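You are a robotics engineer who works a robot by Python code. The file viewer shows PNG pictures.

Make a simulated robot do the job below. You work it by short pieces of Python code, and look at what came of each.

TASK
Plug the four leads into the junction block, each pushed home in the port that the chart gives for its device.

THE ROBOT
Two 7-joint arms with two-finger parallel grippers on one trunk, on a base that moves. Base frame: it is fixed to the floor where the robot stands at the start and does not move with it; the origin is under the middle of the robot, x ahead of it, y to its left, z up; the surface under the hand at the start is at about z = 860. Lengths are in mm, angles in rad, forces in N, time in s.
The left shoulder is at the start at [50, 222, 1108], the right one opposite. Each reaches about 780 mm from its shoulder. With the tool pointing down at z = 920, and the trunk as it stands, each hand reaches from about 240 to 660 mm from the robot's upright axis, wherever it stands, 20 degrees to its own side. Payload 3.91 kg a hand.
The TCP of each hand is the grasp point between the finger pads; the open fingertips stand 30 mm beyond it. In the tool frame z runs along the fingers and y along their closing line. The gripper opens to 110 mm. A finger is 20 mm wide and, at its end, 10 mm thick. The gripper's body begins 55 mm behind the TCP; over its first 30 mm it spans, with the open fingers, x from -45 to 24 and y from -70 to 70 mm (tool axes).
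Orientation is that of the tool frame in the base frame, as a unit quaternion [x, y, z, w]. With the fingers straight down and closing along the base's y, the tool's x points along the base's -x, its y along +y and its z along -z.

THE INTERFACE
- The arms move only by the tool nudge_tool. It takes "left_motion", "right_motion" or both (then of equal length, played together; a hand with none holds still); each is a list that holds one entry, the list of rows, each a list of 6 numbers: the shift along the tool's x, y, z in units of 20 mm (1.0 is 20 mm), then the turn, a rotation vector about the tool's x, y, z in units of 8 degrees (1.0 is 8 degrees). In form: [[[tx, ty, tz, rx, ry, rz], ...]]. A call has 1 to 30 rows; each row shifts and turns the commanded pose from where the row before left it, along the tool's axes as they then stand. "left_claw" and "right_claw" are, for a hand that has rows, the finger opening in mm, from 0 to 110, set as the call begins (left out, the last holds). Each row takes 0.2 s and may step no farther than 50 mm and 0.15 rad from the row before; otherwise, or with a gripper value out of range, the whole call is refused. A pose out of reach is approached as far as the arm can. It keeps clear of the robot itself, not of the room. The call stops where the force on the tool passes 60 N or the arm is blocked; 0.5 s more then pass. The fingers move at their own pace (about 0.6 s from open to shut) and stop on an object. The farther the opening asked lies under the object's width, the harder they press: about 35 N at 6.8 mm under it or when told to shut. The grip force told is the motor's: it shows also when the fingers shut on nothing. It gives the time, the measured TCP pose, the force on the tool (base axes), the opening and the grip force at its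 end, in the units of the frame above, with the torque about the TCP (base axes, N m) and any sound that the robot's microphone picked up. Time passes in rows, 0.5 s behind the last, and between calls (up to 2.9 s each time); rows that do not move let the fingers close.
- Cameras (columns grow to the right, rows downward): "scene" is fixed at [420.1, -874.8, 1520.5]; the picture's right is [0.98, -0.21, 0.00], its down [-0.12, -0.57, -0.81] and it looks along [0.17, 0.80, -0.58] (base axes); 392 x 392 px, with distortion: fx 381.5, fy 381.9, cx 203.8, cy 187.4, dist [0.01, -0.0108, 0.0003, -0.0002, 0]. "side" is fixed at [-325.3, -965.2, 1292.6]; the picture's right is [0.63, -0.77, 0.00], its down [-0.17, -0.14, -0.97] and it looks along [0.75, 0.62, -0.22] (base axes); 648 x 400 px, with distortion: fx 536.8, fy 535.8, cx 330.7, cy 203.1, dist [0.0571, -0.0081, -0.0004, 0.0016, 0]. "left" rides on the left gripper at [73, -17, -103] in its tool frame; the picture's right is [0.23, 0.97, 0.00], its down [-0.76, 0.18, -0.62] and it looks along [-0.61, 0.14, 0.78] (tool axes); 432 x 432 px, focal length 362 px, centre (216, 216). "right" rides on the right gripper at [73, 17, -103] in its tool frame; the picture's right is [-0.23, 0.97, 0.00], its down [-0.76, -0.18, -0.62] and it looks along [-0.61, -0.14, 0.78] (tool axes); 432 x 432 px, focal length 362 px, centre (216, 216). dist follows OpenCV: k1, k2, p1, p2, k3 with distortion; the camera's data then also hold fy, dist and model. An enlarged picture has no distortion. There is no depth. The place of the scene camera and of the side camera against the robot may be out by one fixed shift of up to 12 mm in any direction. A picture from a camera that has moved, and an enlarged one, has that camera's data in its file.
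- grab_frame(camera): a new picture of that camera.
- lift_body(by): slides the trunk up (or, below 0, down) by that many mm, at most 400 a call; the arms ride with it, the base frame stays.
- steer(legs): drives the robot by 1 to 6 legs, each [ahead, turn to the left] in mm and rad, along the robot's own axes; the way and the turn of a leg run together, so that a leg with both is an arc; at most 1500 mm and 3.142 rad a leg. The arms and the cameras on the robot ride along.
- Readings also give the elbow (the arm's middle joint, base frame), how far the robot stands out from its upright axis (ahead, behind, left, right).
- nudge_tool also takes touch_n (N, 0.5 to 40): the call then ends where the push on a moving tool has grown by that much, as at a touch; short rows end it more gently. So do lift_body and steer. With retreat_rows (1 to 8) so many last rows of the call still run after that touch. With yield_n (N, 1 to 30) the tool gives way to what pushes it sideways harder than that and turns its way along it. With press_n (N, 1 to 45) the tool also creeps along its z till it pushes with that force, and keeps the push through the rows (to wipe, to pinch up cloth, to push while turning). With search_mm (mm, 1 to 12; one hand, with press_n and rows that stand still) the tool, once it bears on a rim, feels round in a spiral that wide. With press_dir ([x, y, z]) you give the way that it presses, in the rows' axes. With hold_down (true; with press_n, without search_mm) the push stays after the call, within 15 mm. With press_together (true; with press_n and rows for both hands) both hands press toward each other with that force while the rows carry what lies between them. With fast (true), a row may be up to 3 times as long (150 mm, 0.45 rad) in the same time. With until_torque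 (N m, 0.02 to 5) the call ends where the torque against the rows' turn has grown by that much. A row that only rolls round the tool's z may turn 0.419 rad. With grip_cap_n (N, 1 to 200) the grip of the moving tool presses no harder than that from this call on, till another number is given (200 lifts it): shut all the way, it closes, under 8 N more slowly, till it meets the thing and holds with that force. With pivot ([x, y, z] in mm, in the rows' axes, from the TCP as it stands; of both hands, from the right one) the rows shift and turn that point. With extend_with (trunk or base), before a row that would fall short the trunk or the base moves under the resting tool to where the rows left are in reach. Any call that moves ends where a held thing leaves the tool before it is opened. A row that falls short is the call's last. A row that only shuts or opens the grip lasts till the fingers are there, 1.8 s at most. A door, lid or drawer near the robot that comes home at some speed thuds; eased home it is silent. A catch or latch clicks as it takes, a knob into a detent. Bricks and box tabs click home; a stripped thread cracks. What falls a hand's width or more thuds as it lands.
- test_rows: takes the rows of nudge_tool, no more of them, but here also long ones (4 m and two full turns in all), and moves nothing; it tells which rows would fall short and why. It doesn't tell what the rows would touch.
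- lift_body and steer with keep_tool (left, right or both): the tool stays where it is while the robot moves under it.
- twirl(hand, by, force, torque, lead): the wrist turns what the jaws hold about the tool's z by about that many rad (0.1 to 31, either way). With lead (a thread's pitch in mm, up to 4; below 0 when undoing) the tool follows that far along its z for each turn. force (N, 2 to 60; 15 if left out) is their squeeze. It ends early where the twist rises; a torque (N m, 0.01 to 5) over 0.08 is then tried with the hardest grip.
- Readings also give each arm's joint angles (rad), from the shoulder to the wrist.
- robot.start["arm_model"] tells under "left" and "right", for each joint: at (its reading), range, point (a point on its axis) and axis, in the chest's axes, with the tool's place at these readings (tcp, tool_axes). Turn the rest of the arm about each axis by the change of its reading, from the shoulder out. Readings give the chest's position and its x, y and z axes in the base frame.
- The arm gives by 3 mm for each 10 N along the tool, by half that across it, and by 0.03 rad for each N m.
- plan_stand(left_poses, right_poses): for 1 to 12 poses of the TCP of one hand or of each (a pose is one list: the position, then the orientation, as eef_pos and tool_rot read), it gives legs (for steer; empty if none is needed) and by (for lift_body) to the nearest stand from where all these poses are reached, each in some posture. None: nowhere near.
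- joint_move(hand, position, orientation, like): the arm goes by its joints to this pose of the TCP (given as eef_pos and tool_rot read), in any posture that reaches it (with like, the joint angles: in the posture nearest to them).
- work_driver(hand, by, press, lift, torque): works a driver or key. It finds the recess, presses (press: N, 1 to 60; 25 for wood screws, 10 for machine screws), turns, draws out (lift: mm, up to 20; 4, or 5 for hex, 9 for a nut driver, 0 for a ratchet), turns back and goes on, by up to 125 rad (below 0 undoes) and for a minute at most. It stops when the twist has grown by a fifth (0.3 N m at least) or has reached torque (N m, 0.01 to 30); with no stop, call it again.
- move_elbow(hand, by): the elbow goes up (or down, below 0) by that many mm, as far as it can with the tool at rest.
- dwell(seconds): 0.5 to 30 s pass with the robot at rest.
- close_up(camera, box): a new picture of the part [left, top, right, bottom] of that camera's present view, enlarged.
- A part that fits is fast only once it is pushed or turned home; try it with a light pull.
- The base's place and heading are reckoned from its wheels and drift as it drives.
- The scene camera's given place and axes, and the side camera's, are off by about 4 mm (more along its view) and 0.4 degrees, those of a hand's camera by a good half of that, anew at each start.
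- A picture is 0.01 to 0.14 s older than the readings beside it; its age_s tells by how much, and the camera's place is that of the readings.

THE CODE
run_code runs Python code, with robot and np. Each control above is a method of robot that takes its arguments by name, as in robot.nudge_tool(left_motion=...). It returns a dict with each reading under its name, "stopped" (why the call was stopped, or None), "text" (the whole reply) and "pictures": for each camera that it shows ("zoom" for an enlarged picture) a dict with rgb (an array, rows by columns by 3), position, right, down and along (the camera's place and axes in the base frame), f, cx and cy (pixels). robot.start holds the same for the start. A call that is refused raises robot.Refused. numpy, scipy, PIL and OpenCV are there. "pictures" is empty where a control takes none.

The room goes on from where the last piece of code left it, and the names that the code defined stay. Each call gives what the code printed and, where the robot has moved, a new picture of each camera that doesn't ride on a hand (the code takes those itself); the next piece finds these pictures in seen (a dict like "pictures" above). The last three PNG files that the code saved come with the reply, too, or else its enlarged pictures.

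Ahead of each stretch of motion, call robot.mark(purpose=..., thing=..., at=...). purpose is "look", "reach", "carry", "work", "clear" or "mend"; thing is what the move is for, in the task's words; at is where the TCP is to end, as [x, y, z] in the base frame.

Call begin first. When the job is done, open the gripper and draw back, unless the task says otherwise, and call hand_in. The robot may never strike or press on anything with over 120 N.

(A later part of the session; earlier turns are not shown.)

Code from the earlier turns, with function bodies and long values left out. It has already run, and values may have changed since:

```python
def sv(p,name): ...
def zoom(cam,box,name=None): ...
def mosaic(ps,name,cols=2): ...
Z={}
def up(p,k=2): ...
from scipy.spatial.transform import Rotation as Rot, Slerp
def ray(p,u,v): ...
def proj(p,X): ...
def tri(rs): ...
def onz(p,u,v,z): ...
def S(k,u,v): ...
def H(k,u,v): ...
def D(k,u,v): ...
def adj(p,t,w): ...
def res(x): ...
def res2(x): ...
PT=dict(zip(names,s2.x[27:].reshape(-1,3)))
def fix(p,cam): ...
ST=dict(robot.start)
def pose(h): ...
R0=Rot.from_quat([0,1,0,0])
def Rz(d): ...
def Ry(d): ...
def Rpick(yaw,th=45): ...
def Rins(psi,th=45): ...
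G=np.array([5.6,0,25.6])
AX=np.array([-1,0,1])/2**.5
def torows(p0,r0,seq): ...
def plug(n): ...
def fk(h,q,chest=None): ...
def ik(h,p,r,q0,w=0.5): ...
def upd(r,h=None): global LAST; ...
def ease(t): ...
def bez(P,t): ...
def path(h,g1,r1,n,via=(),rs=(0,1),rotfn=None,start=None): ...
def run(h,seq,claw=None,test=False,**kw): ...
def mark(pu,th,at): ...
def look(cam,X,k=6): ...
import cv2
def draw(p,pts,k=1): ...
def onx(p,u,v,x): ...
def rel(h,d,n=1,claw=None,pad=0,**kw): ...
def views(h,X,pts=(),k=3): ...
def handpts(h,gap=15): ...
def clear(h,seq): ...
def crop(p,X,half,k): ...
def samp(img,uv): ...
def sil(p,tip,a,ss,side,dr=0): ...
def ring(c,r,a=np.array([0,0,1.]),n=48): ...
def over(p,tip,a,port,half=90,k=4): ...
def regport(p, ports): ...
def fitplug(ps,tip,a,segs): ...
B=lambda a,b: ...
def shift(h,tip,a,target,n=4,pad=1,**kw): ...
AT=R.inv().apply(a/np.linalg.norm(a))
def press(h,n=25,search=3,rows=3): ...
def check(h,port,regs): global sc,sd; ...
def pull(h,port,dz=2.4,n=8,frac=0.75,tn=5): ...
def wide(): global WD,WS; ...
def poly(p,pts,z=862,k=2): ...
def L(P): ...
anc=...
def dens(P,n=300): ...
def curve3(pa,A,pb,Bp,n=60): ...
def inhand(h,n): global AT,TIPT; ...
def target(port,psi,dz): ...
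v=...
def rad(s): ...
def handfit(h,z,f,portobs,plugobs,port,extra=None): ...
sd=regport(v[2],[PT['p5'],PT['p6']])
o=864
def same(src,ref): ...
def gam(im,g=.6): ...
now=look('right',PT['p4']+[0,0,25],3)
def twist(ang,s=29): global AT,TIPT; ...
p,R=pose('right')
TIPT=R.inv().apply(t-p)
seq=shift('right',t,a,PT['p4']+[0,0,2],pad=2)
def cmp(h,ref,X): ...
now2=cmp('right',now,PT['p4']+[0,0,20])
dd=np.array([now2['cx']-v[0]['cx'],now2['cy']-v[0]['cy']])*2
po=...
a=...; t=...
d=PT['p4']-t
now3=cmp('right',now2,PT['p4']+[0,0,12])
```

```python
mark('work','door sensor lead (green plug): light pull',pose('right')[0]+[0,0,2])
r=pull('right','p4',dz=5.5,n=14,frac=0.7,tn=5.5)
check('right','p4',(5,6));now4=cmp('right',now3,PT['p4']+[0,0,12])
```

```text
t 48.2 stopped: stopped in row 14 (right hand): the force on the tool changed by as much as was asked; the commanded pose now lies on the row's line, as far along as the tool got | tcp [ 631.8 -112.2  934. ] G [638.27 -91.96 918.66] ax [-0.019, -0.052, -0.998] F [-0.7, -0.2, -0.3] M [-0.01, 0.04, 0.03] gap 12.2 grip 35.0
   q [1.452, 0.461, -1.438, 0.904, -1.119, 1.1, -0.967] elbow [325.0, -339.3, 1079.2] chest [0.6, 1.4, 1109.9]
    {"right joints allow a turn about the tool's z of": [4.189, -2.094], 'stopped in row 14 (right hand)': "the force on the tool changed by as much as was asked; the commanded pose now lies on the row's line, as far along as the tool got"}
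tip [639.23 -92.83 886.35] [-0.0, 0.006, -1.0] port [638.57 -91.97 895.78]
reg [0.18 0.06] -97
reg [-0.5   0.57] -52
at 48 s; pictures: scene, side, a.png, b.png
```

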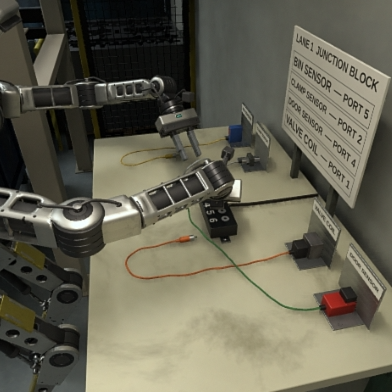

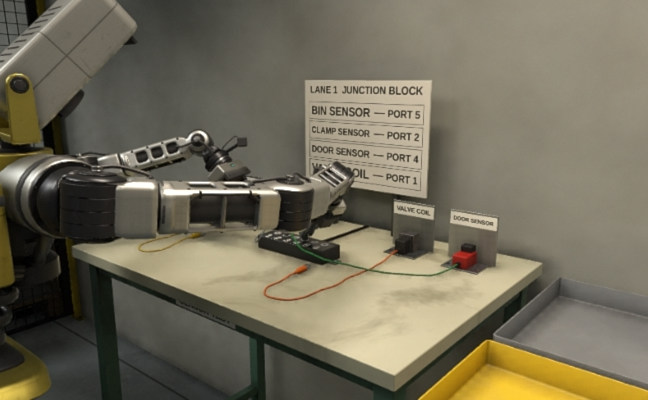

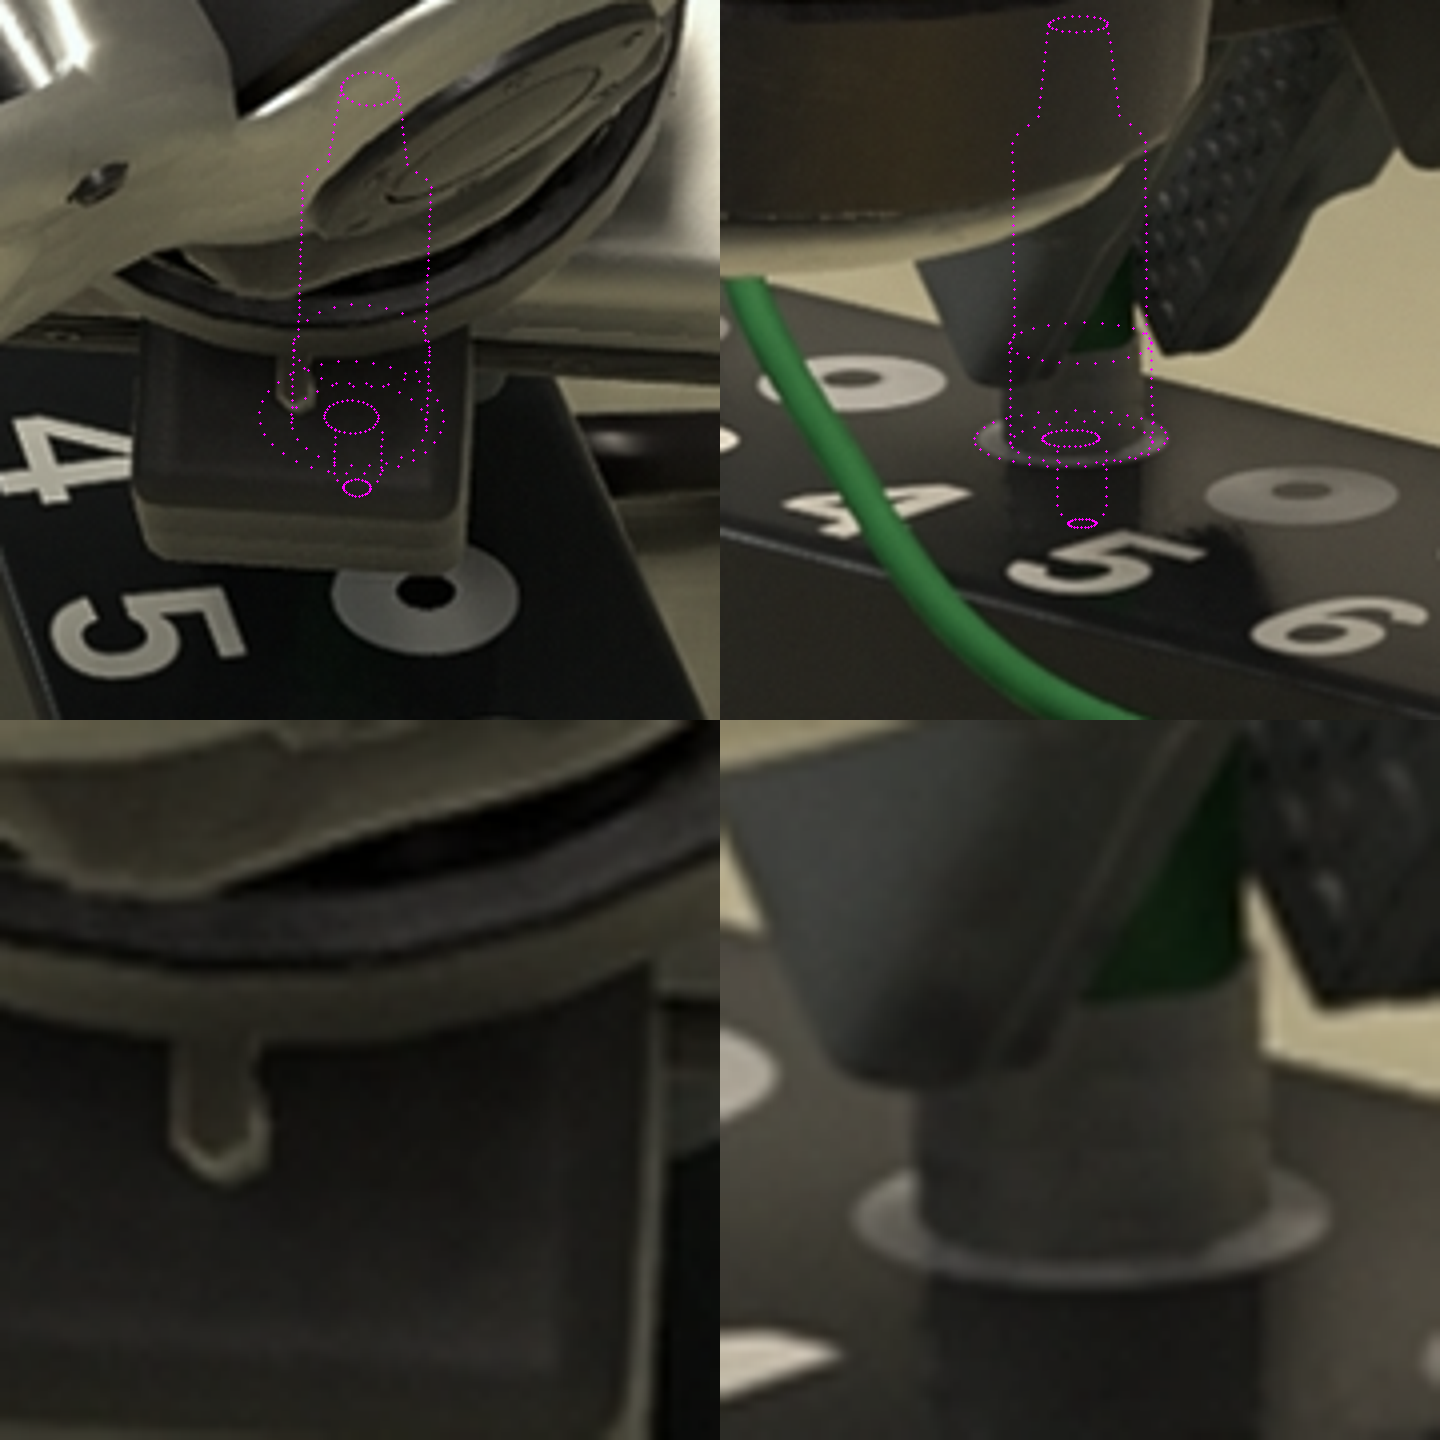

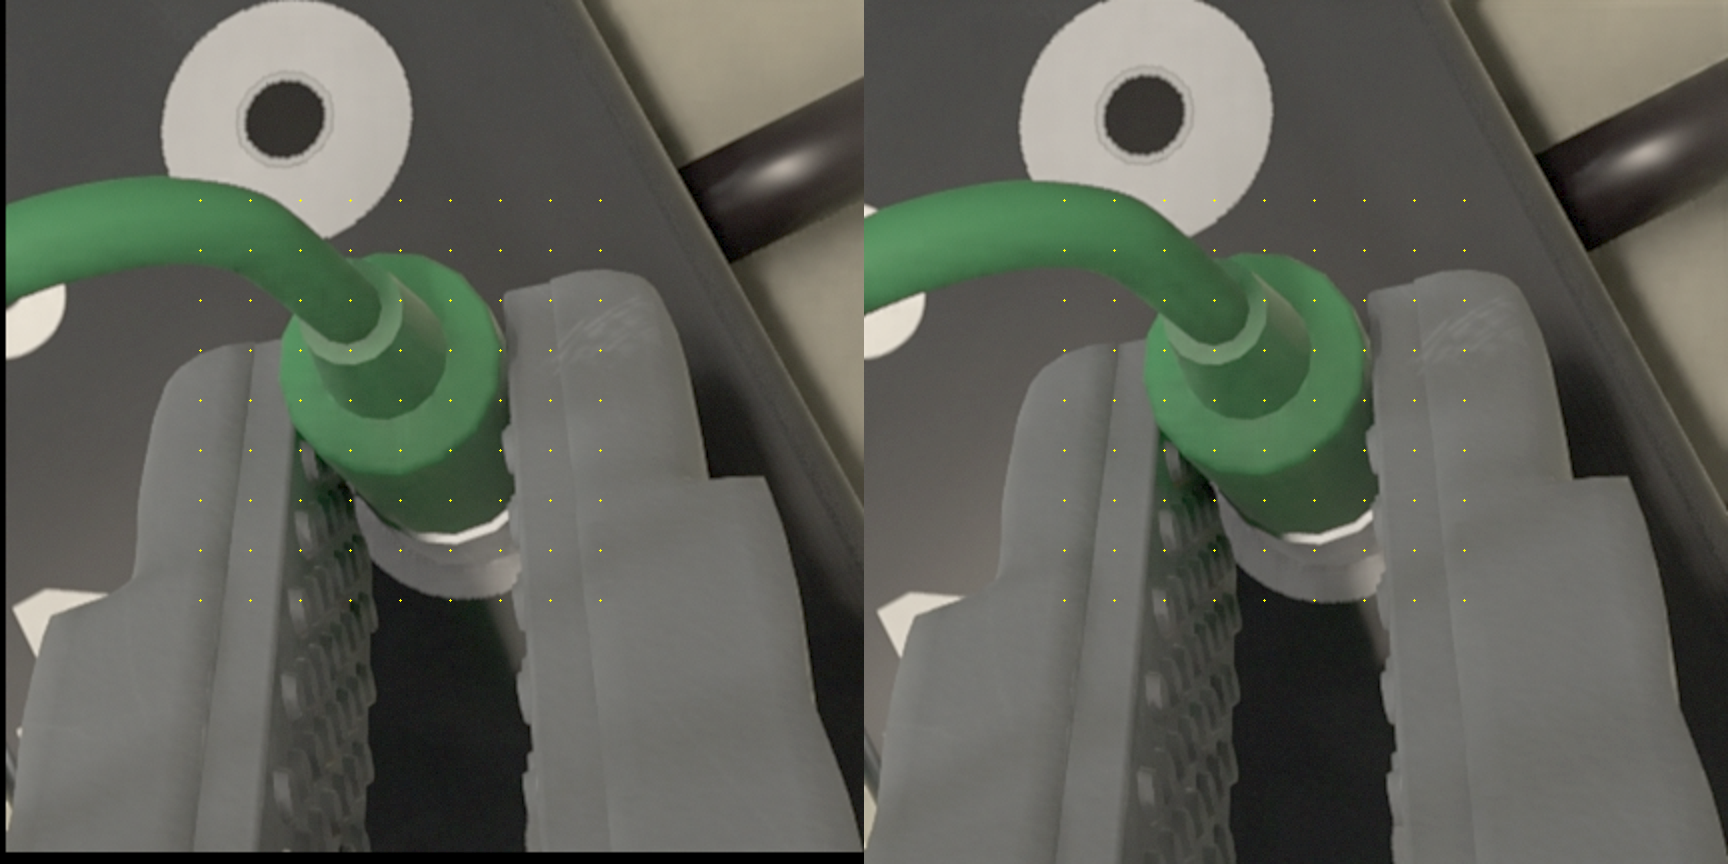

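```python
p,R=pose('right');g0=p+R.apply(G);back=-R.apply([0,0,1])
tg=np.array([470,-380,1130.])
seq=[(p,R)]*2+path('right',tg,R,16,via=[g0+back*70,g0+back*260])
clear('right',seq)
if run('right',seq,test=True):
    mark('clear','door sensor lead (green plug)',seq[-1][0]);run('right',seq,claw=30)
w=wide()
```

```text
clear [-9, -9, -4, 2, 13, 27, 44, 64, 86, 146, 168, 187, 204, 217, 227, 233, 237, 239] x max 685.0 y -555.0 -81.0
max step 37.30040347947765 0.0
every row is in reach
t 52.3 stopped: None | tcp [ 461.4 -402.  1142.2] G [ 468.03 -381.6  1127.14] ax [-0.012, -0.04, -0.999] F [1.0, -0.3, -0.1] M [-0.03, -0.02, 0.0] gap 30.0 grip 0.1
   q [1.827, 1.199, -1.302, 1.169, -0.963, 1.775, -1.04] elbow [171.0, -493.8, 1145.2] chest [0.2, -0.6, 1107.9]
    {"right joints allow a turn about the tool's z of": [4.014, -1.92]}
at 52 s; pictures: scene, side, a.png, b.png
```

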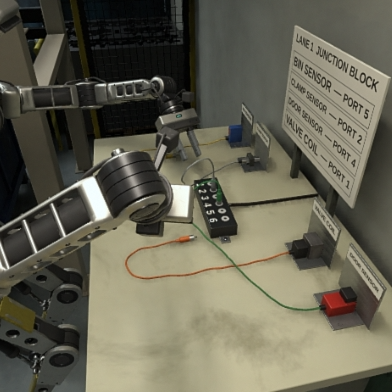

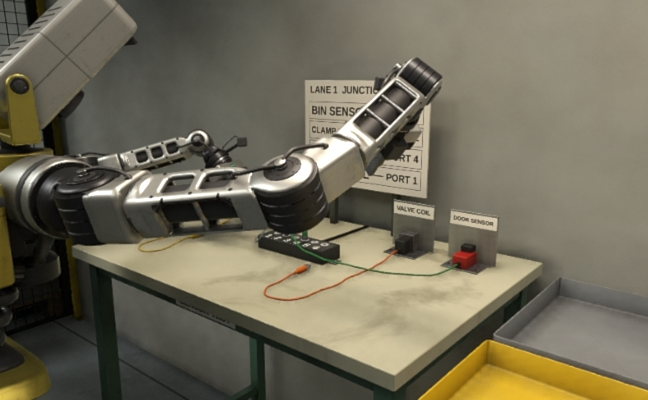

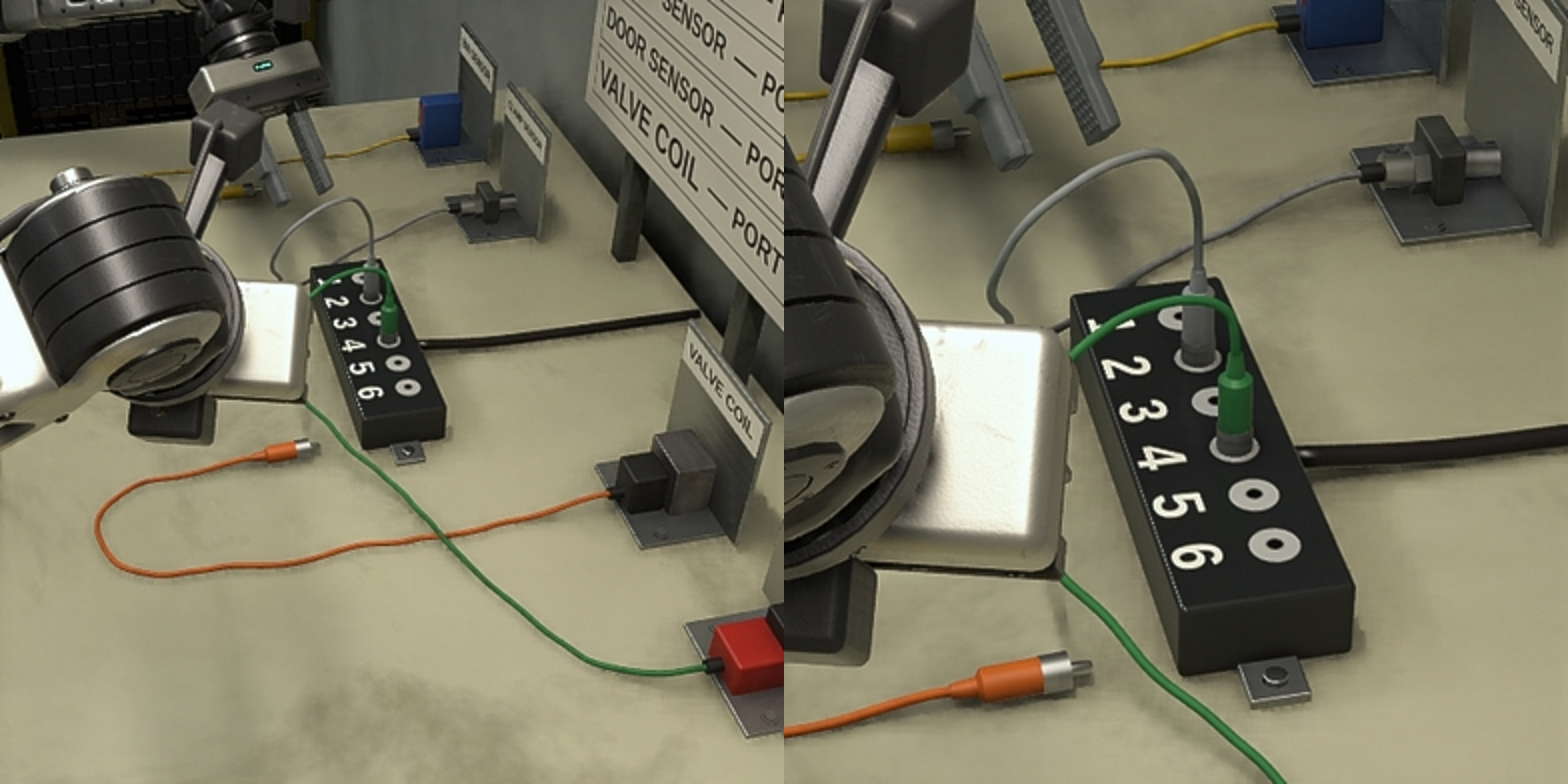

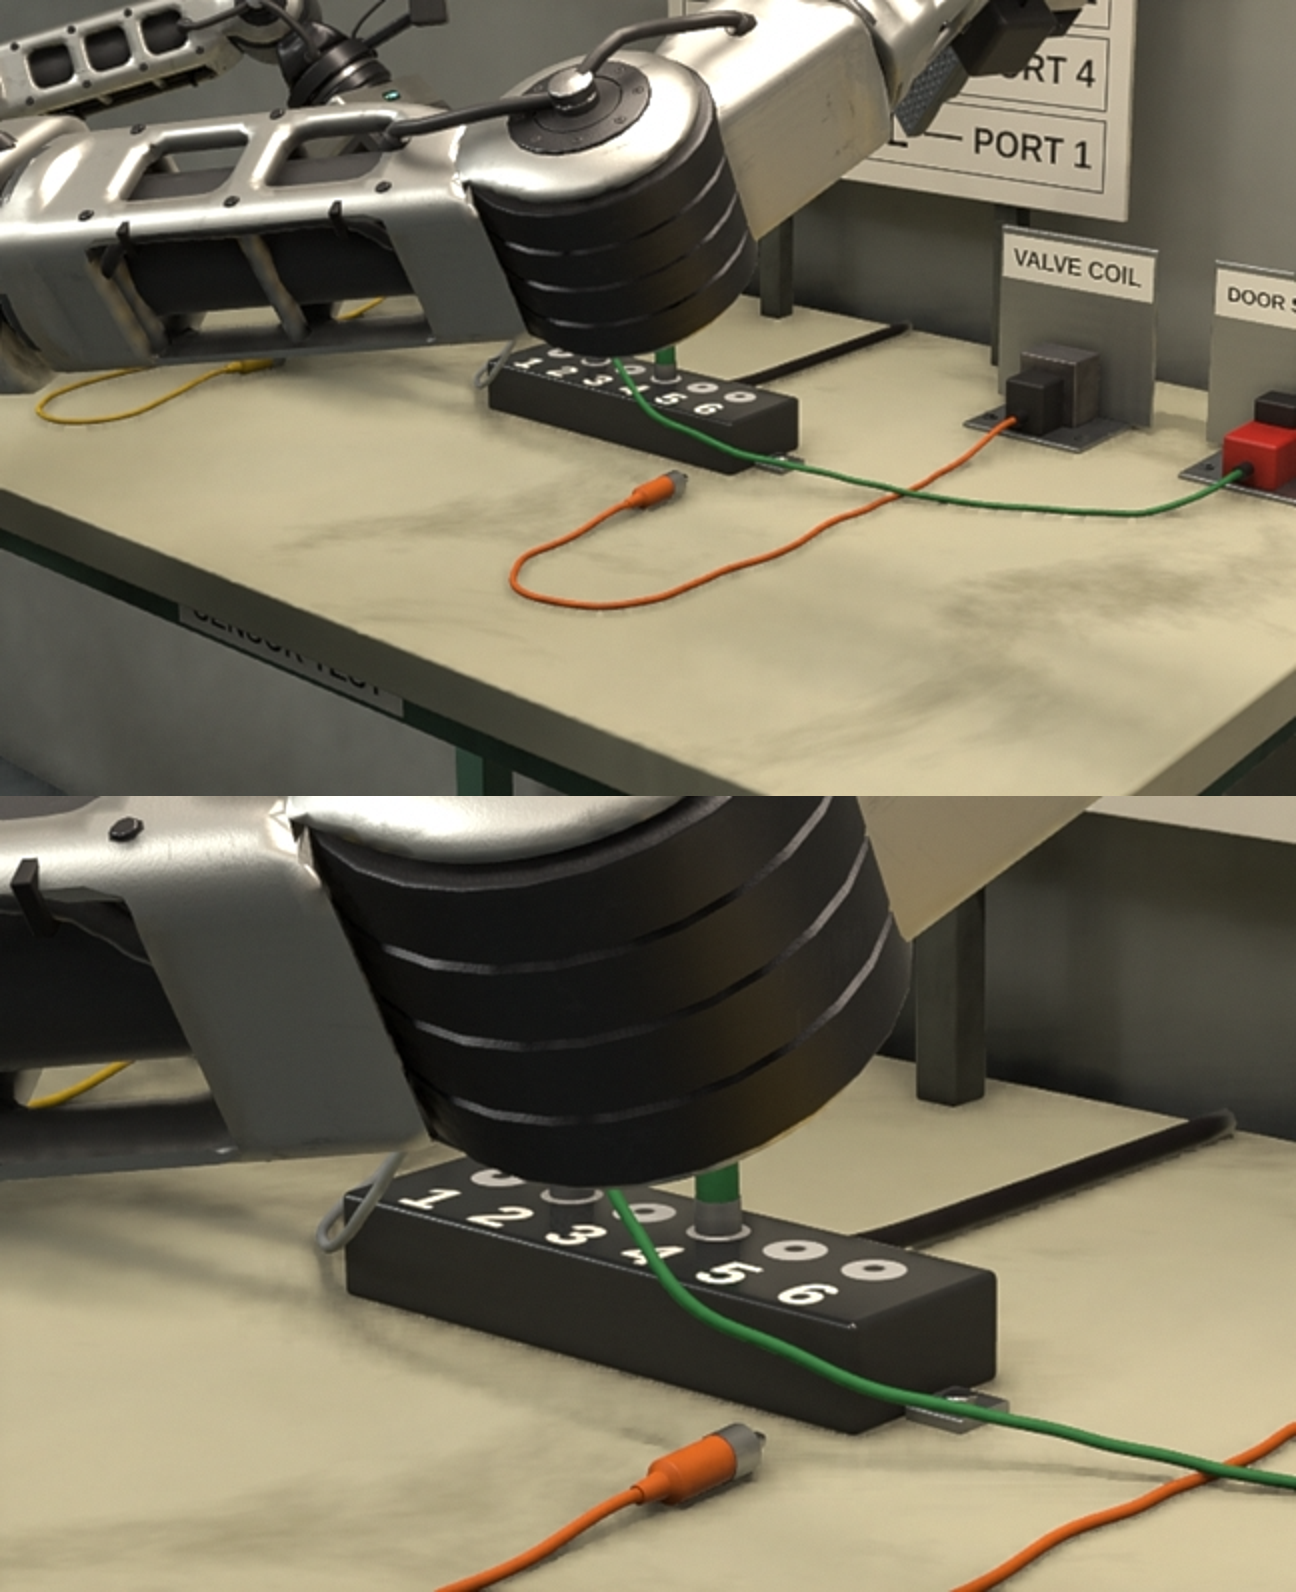

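```python
g,yaw=plug('ye');rp=Rpick(yaw)
pp=g+[0,0,50]-rp.apply(G);q0=np.array(ST['left_joint angles'])
q1,e=ik('left',pp,rp,np.array([1.6,1.0,-1.7,2.0,.8,-1.1,1.3]));print(q0,q1,e)
sq=[]
for t in np.linspace(0,1,9):
    P,R,pts=fk('left',q0+(q1-q0)*t);sq.append((P,R));print('  ',P.round(),R.apply([0,0,1]),pts[3].round())
clear('left',sq)
def yellow_path(start):
    g0=start[0]+start[1].apply(G);r0=start[1];r1=Rins(0);res_=(r1*(r0*Rz(180)).inv()).as_rotvec()
    def rf(u):
        e=.75*u+.25*ease(u);return Rot.from_rotvec(res_*e)*r0*Rz(180*e)
    return path('left',np.array([648,-122,1010.]),r1,29,via=[g0+[0,0,150],[700,200,1040],[720,20,1040],[680,-90,1040]],rs=(0.06,0.9),rotfn=rf,start=start)
sq=yellow_path((g-rp.apply(G),rp));clear('left',sq);q=q1
for i,(p,R) in enumerate(sq):
    q,e=ik('left',p,R,q)
    if i%2==0:print(q,round(e,1),(p+R.apply(G)).round(),round(np.linalg.norm(p+R.apply(G-23*AX)-anc['ye'])))
```

```text
[ 1.34  0.48 -1.11  1.32 -1.49  1.13 -0.52] [ 1.6   1.01 -1.72  2.    0.8  -1.07  1.21] 0.00021048362349694797
   [582.  41. 997.] [ 0.25 -0.68 -0.69] [ 317.  344. 1054.]
   [ 570.   13. 1042.] [ 0.26 -0.86 -0.45] [ 310.  361. 1063.]
   [ 565.    5. 1086.] [ 0.31 -0.93 -0.2 ] [ 302.  378. 1072.]
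   [ 571.   16. 1118.] [ 0.42 -0.91 -0.01] [ 292.  394. 1080.]
   [ 588.   44. 1128.] [ 0.6  -0.8   0.08] [ 281.  409. 1088.]
   [ 605.   85. 1111.] [ 0.78 -0.63  0.04] [ 269.  424. 1094.]
   [ 609.  134. 1067.] [ 0.89 -0.43 -0.14] [ 256.  437. 1101.]
   [ 587.  184. 1005.] [ 0.88 -0.21 -0.42] [ 242.  450. 1106.]
   [533. 231. 940.] [ 0.71 -0.01 -0.71] [ 226.  462. 1110.]
clear [55, 118, 179, 192, 197, 166, 124, 96, 52] x max 650.0 y -41.0 295.0
clear [12, 23, 36, 50, 65, 79, 93, 106, 117, 127, 136, 143, 149, 153, 154, 153, 152, 150, 148, 116, 115, 113, 112, 95, 92, 89, 86, 83, 81] x max 701.0 y -184.0 296.0
[ 1.51  0.99 -1.76  1.97  0.69 -1.01  1.28] 0.0 [548. 231. 877.] 243
[ 1.59  0.99 -1.76  1.98  0.77 -1.04  1.12] 0.0 [551. 230. 904.] 241
[ 1.69  0.96 -1.77  1.95  0.87 -1.06  0.85] 0.0 [562. 226. 935.] 236
[ 1.77  0.89 -1.78  1.86  0.97 -1.08  0.56] 0.0 [580. 217. 965.] 229
[ 1.83  0.78 -1.79  1.74  1.05 -1.08  0.26] 0.0 [606. 198. 991.] 224
[ 1.87  0.63 -1.81  1.58  1.13 -1.07 -0.05] 0.0 [ 634.  169. 1011.] 227
[ 1.88  0.47 -1.82  1.41  1.18 -1.06 -0.35] 0.0 [ 659.  129. 1024.] 244
[ 1.88  0.3  -1.83  1.24  1.23 -1.06 -0.64] 0.0 [ 677.   82. 1032.] 273
[ 1.88  0.13 -1.84  1.07  1.27 -1.07 -0.93] 0.0 [ 685.   32. 1034.] 312
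[ 1.86 -0.03 -1.85  0.92  1.3  -1.08 -1.21] 0.0 [ 685.  -15. 1034.] 353
[ 1.85 -0.15 -1.86  0.81  1.32 -1.09 -1.47] 0.0 [ 679.  -55. 1031.] 390
[ 1.84 -0.24 -1.87  0.74  1.33 -1.1  -1.7 ] 0.0 [ 670.  -85. 1026.] 420
[ 1.84 -0.29 -1.89  0.71  1.33 -1.1  -1.89] 0.0 [ 661. -105. 1020.] 441
[ 1.83 -0.32 -1.9   0.71  1.33 -1.11 -1.97] 0.0 [ 653. -116. 1014.] 453
[ 1.83 -0.33 -1.9   0.73  1.33 -1.11 -1.95] 0.0 [ 648. -122. 1010.] 457
at 52 s; pictures: none, as the robot has not moved
```

```python
def mode(flip):
    global G,AX,FL
    FL=flip;s=-1 if flip else 1;G=np.array([5.6*s,0,25.6]);AX=np.array([-s,0,1])/2**.5
def Rpick(yaw,th=45):return Rz(yaw)*Ry(-th)*R0*Rz(180 if FL else 0)
def Rins(psi,th=45):return Rz(psi)*Ry(-(90-th))*R0*Rz(0 if FL else 180)
mode(True)
g,yaw=plug('ye');rp=Rpick(yaw)
p,R=pose('left');g0=p+R.apply(G)
s1=path('left',g+[0,0,30],rp,14,via=[g+[-10,-30,115]]);clear('left',s1)
s2=[(g-rp.apply(G),rp)];s3=yellow_path(s2[0]);clear('left',s3)
ri=Rins(0);s4=[(PT['p5']+[0,0,15]-ri.apply(G),ri)]
go,yo=plug('or');s5=[(PT['p5']+[-60,0,90]-ri.apply(G),ri),(go-ri.apply([5.6,0,25.6]),ri)]
seq=s1[3::4]+s2+s3[::2]+s4+s5
print(len(seq),robot.test_rows(left_motion=[torows(*pose('left'),seq)])['text'])
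q=np.array(ST['left_joint angles'])
for i,(p,R) in enumerate(seq):
    q,e=ik('left',p,R,q);print(q,round(e,1))
```

```text
clear [80, 80, 110, 108, 105, 100, 94, 86, 76, 66, 55, 45, 38, 32] x max 626.0 y 10.0 303.0
clear [12, 23, 36, 50, 65, 79, 93, 106, 117, 127, 136, 143, 149, 153, 154, 153, 152, 150, 148, 116, 115, 113, 112, 95, 92, 89, 86, 83, 81] x max 701.0 y -184.0 296.0
22 every row is in reach
[ 1.28  0.75 -1.1   1.65 -1.67  1.05 -0.12] 0.0
[ 1.17  0.98 -1.08  1.91 -2.01  1.04  0.4 ] 0.0
[ 1.06  0.99 -1.08  1.99 -2.38  1.17  0.86] 0.0
[ 0.97  0.94 -1.12  1.96 -2.55  1.18  1.01] 0.0
[ 0.99  0.95 -1.11  1.97 -2.53  1.2   1.01] 0.0
[ 1.07  0.95 -1.12  1.98 -2.46  1.25  0.86] 0.0
[ 1.17  0.92 -1.14  1.94 -2.39  1.29  0.62] 0.0
[ 1.29  0.85 -1.17  1.86 -2.33  1.33  0.34] 0.0
[ 1.4   0.75 -1.21  1.74 -2.28  1.34  0.06] 0.0
[ 1.49  0.62 -1.27  1.58 -2.26  1.34 -0.23] 0.0
[ 1.56  0.47 -1.33  1.41 -2.24  1.32 -0.51] 0.0
[ 1.62  0.31 -1.39  1.24 -2.22  1.29 -0.78] 0.0
[ 1.66  0.14 -1.44  1.07 -2.2   1.27 -1.04] 0.0
[ 1.68 -0.01 -1.48  0.92 -2.18  1.25 -1.3 ] 0.0
[ 1.7  -0.13 -1.52  0.81 -2.16  1.23 -1.54] 0.0
[ 1.7  -0.22 -1.55  0.74 -2.14  1.22 -1.76] 0.0
[ 1.71 -0.27 -1.58  0.71 -2.13  1.22 -1.95] 0.0
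[ 1.71 -0.29 -1.6   0.72 -2.13  1.23 -2.02] 0.0
[ 1.7  -0.3  -1.61  0.73 -2.13  1.23 -2.  ] 0.0
[ 1.53 -0.29 -1.72  0.79 -2.26  1.14 -1.84] 0.0
[ 1.69 -0.17 -1.64  1.18 -2.2   1.39 -1.71] 0.0
[ 1.49 -0.37 -1.79  1.05 -2.34  1.32 -1.53] 0.0
at 52 s; pictures: scene, side
```

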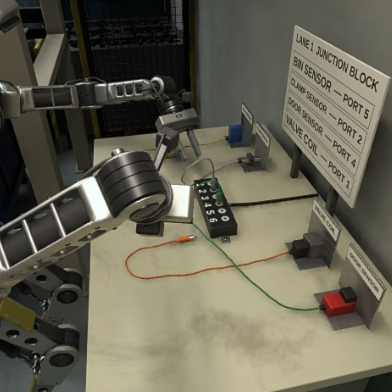

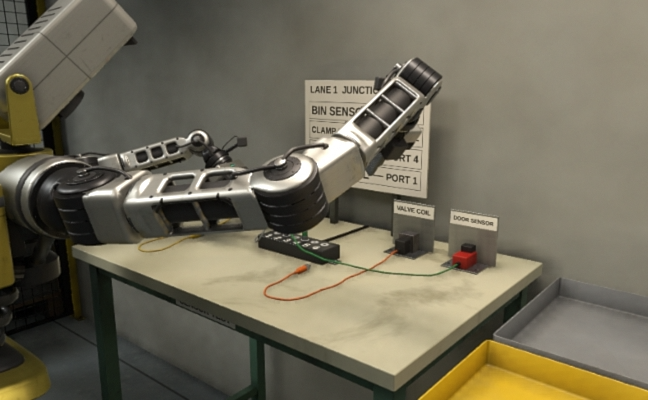

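```python
s1=path('left',g+[0,0,22],rp,15,via=[g+[-10,-20,115]])
mark('reach','bin sensor lead (yellow plug)',s1[-1][0]);run('left',s1+[s1[-1]]*2)
p,R=pose('left');gap=ST['left_finger_gap']/2
tips=[p+R.apply([x,y,30]) for x in(-10,10) for y in(-gap,gap)]
v=views('left',g,[PT['ye_tip'],PT['ye_end']]+tips,k=2)
```

```text
t 55.8 stopped: None | tcp [532.9 231.8 913.4] G [547.15 231.42 891.41] ax [1.0, -0.019, 0.005] F [-0.1, -0.4, 0.7] M [0.01, 0.0, 0.03] gap 32.5 grip 0.0
   q [1.086, 0.97, -1.196, 1.983, -2.489, 1.19, 1.044] elbow [215.4, 456.4, 1031.8] chest [-0.5, 0.2, 1108.9]
    {'left_mean force': [-0.06, 0.73, -0.17], 'right_mean force': [-0.4, 0.25, -0.51], "left joints allow a turn about the tool's z of": [4.712, -2.618]}
at 56 s; pictures: scene, side, a.png, b.png
```

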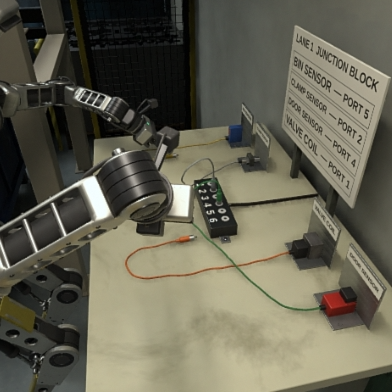

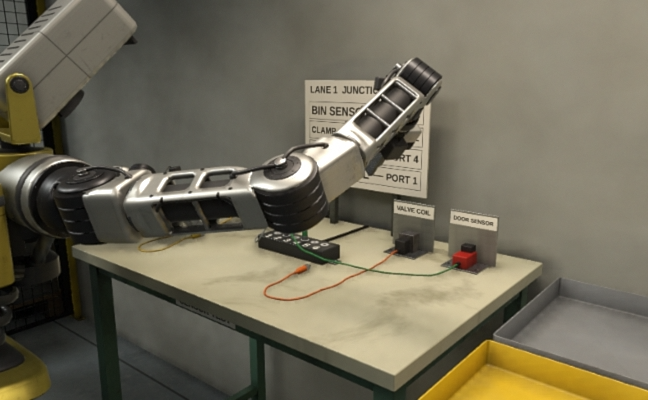

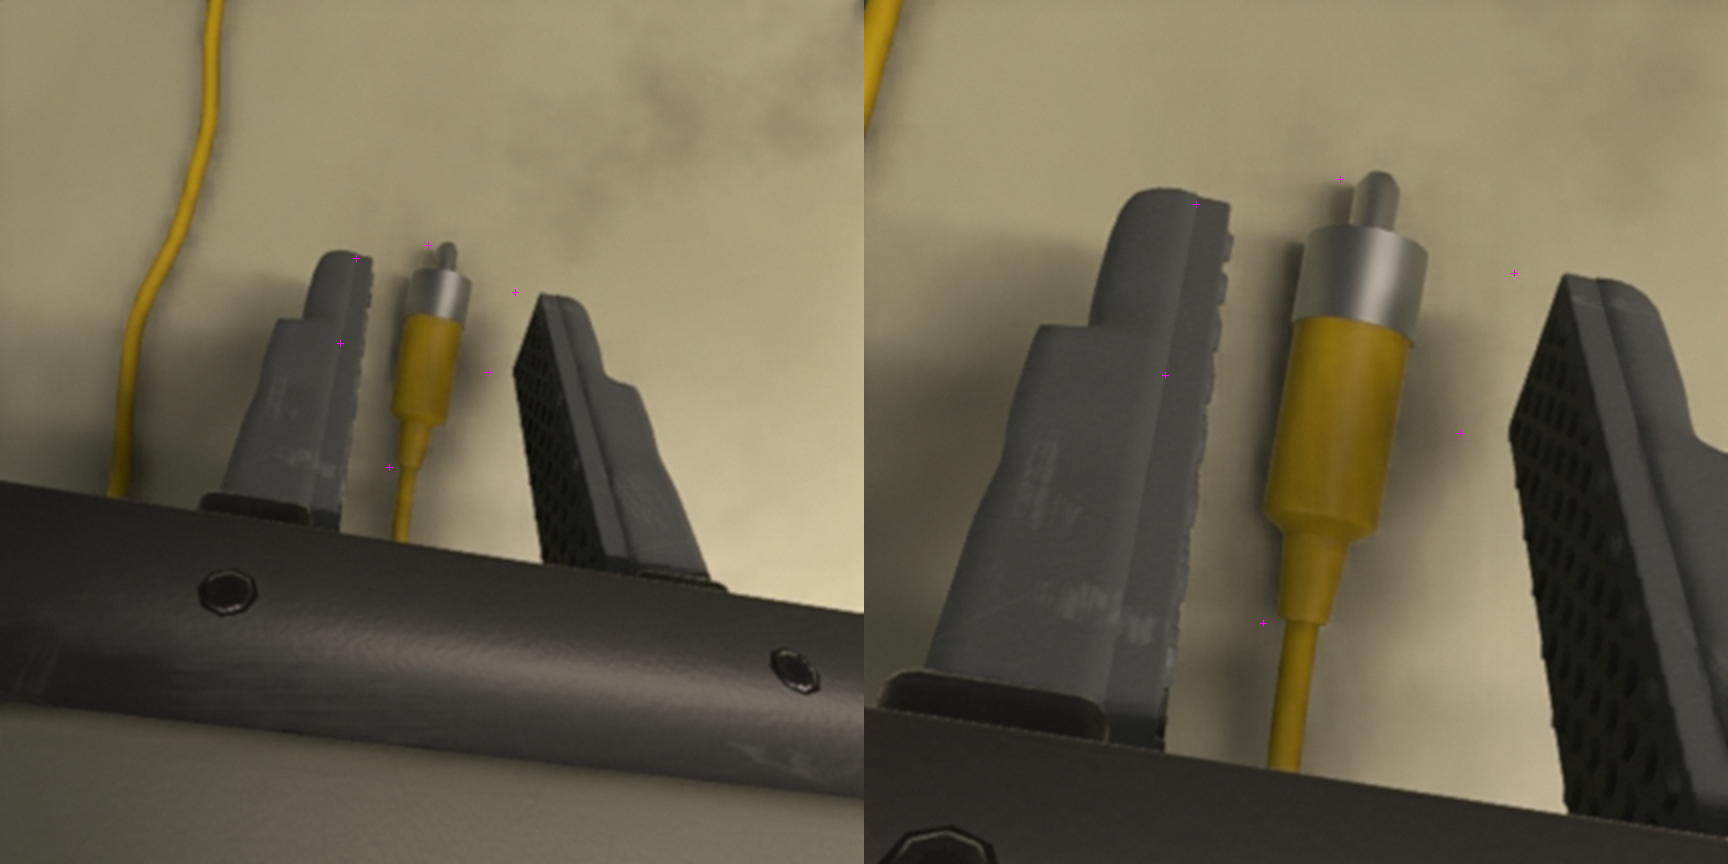

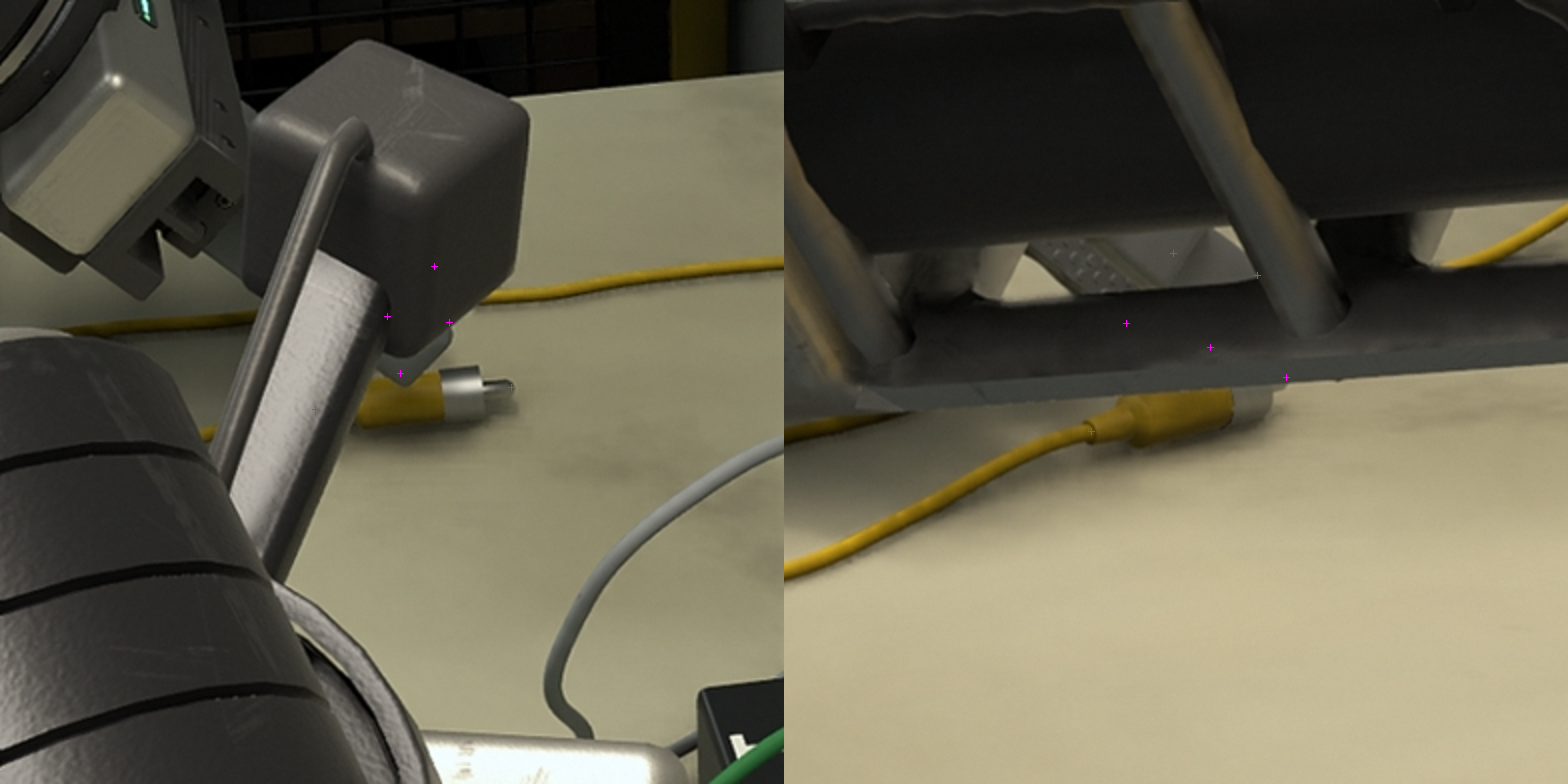

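```python
tg=np.array([g[0],g[1]-0.3,866.3])
seq=path('left',tg,rp,7);seq+=[seq[-1]]
mark('reach','bin sensor lead (yellow plug)',seq[-1][0]);r=run('left',seq,touch_n=4)
p,R=pose('left')
if r['stopped'] is None and abs(r['left_contact_force'][2])<3 and (p+R.apply(G))[2]<866.9:
    r=rel('left',[0,0,0],1,claw=0)
v=views('left',g,[PT['ye_tip'],PT['ye_end']],k=2);Z['y_grip']=v
```

```text
t 57.6 stopped: None | tcp [533.5 231.3 887.4] G [547.61 231.21 865.32] ax [1.0, -0.018, -0.001] F [-0.2, 0.5, 1.7] M [-0.04, -0.06, 0.0] gap 32.4 grip 0.0
   q [1.04, 0.956, -1.216, 1.958, -2.546, 1.157, 1.058] elbow [216.9, 455.5, 1021.7] chest [-0.7, 0.2, 1109.0]
    {"left joints allow a turn about the tool's z of": [4.712, -2.618]}
t 58.2 stopped: None | tcp [534.1 229.1 888.6] G [548.25 228.9  866.54] ax [1.0, -0.02, 0.0] F [-0.3, -1.4, 3.0] M [-0.03, -0.03, -0.04] gap 12.6 grip 34.7
   q [1.037, 0.956, -1.215, 1.96, -2.548, 1.154, 1.059] elbow [213.5, 455.3, 1020.9] chest [-0.7, 0.0, 1108.9]
    {'left_mean force': [-0.43, -0.74, 1.95], 'right_mean force': [-0.08, -0.05, -0.07], "left joints allow a turn about the tool's z of": [4.712, -2.618]}
at 58 s; pictures: scene, side, a.png, b.png
```

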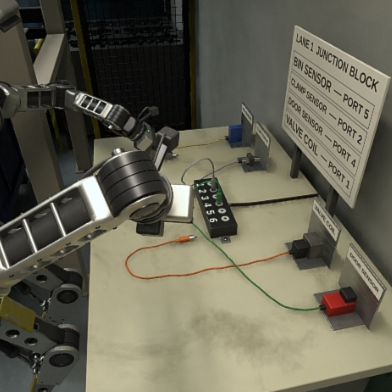

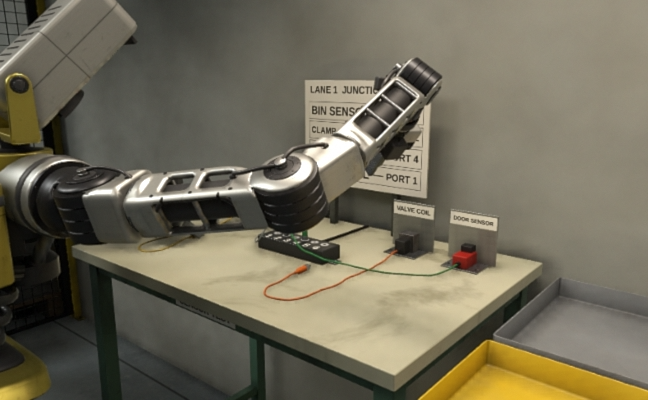

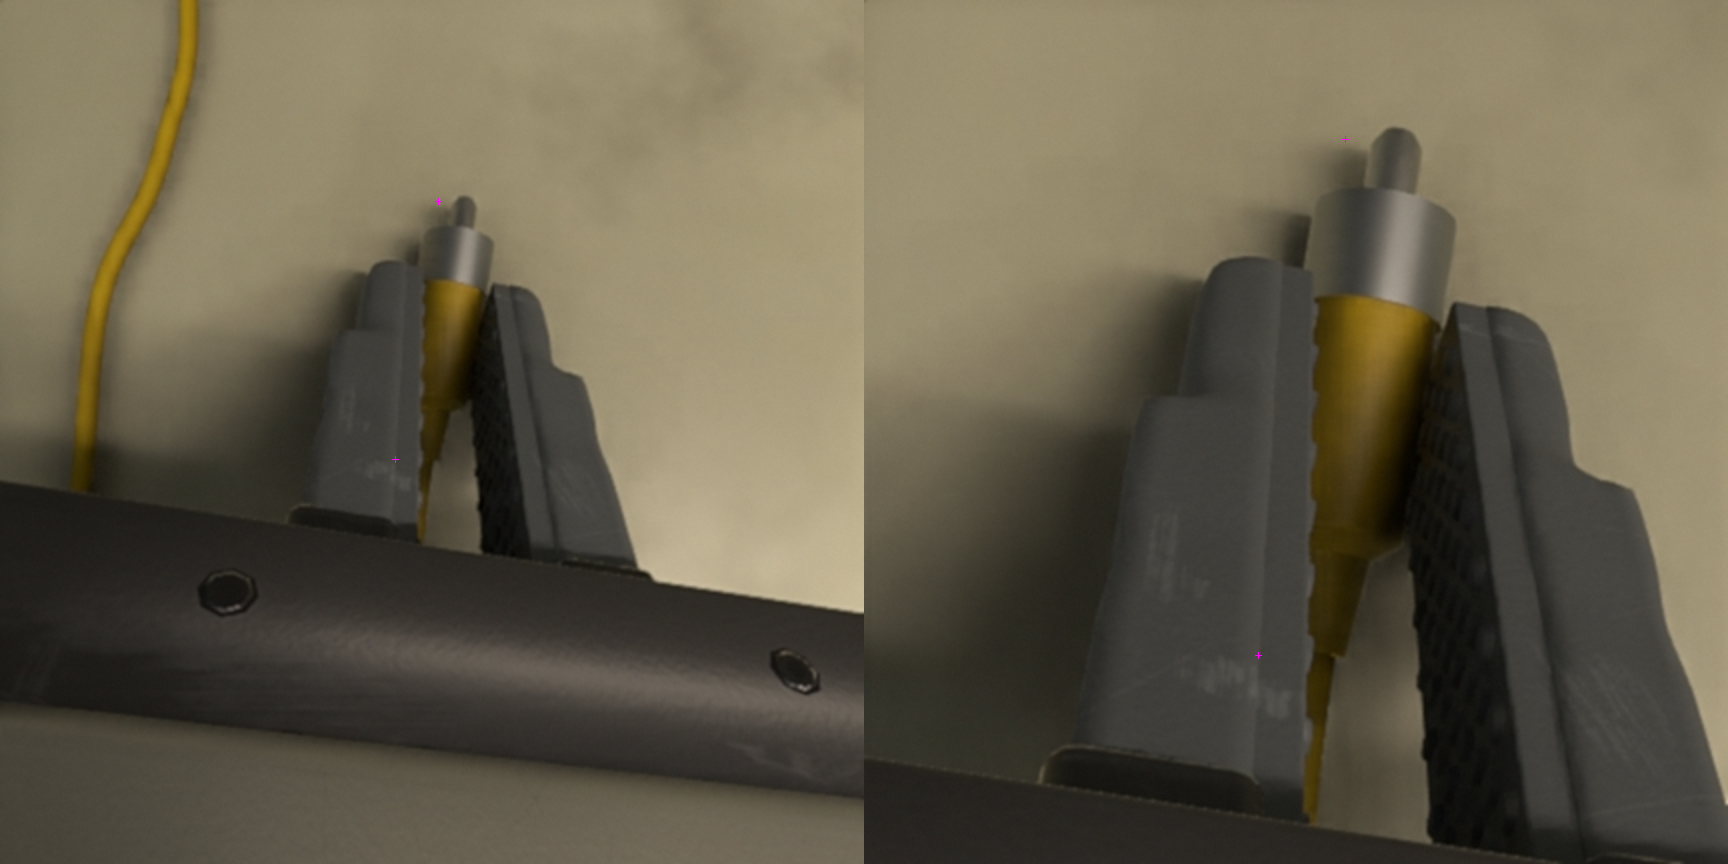

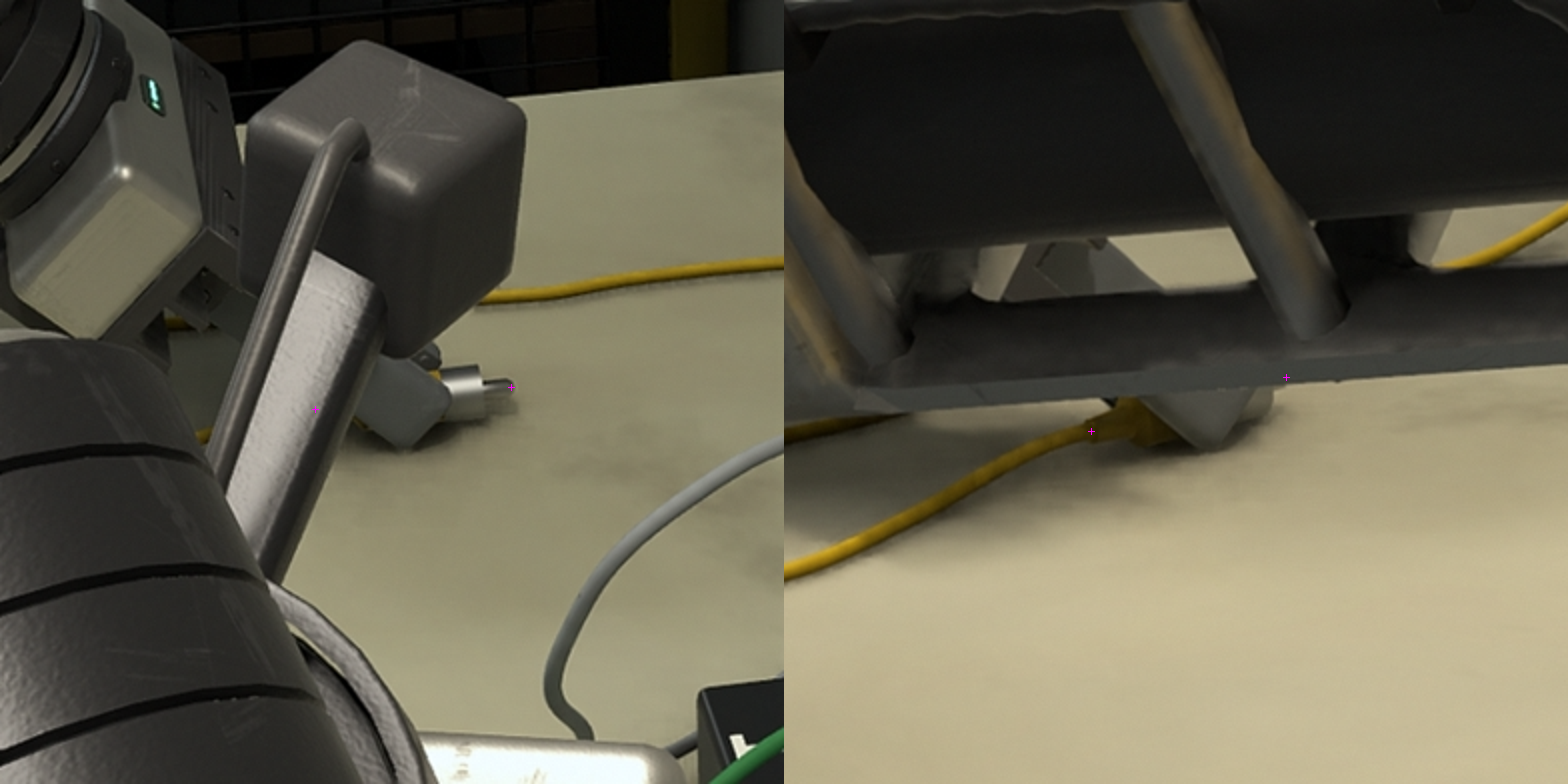

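```python
inhand('left','ye')
seq=yellow_path(pose('left'))
if run('left',seq,test=True):
    mark('carry','bin sensor lead (yellow plug) to port 5',seq[-1][0]);run('left',seq+[seq[-1]])
    w=wide()
    f=robot.grab_frame(camera='left')['pictures']['left'];f2=robot.grab_frame(camera='right')['pictures']['right'];mosaic([up(f),up(f2)],'c.png')
```

```text
[17.31 -2.21 46.55] [ 0.72 -0.    0.7 ]
max step 25.351531086427762 0.14422016847038518
every row is in reach
t 64.4 stopped: None | tcp [ 626.4 -121.6 1022.7] G [ 648.38 -121.42 1008.43] ax [-0.006, 0.001, -1.0] F [0.5, 0.4, 0.6] M [-0.01, 0.01, -0.01] gap 12.7 grip 35.1
   q [1.721, -0.314, -1.67, 0.702, -2.061, 1.204, -1.998] elbow [324.0, 111.8, 1148.4] chest [-0.5, 0.2, 1109.2]
    {"left joints allow a turn about the tool's z of": [1.047, -5.236]}
at 64 s; pictures: scene, side, a.png, b.png, c.png
```

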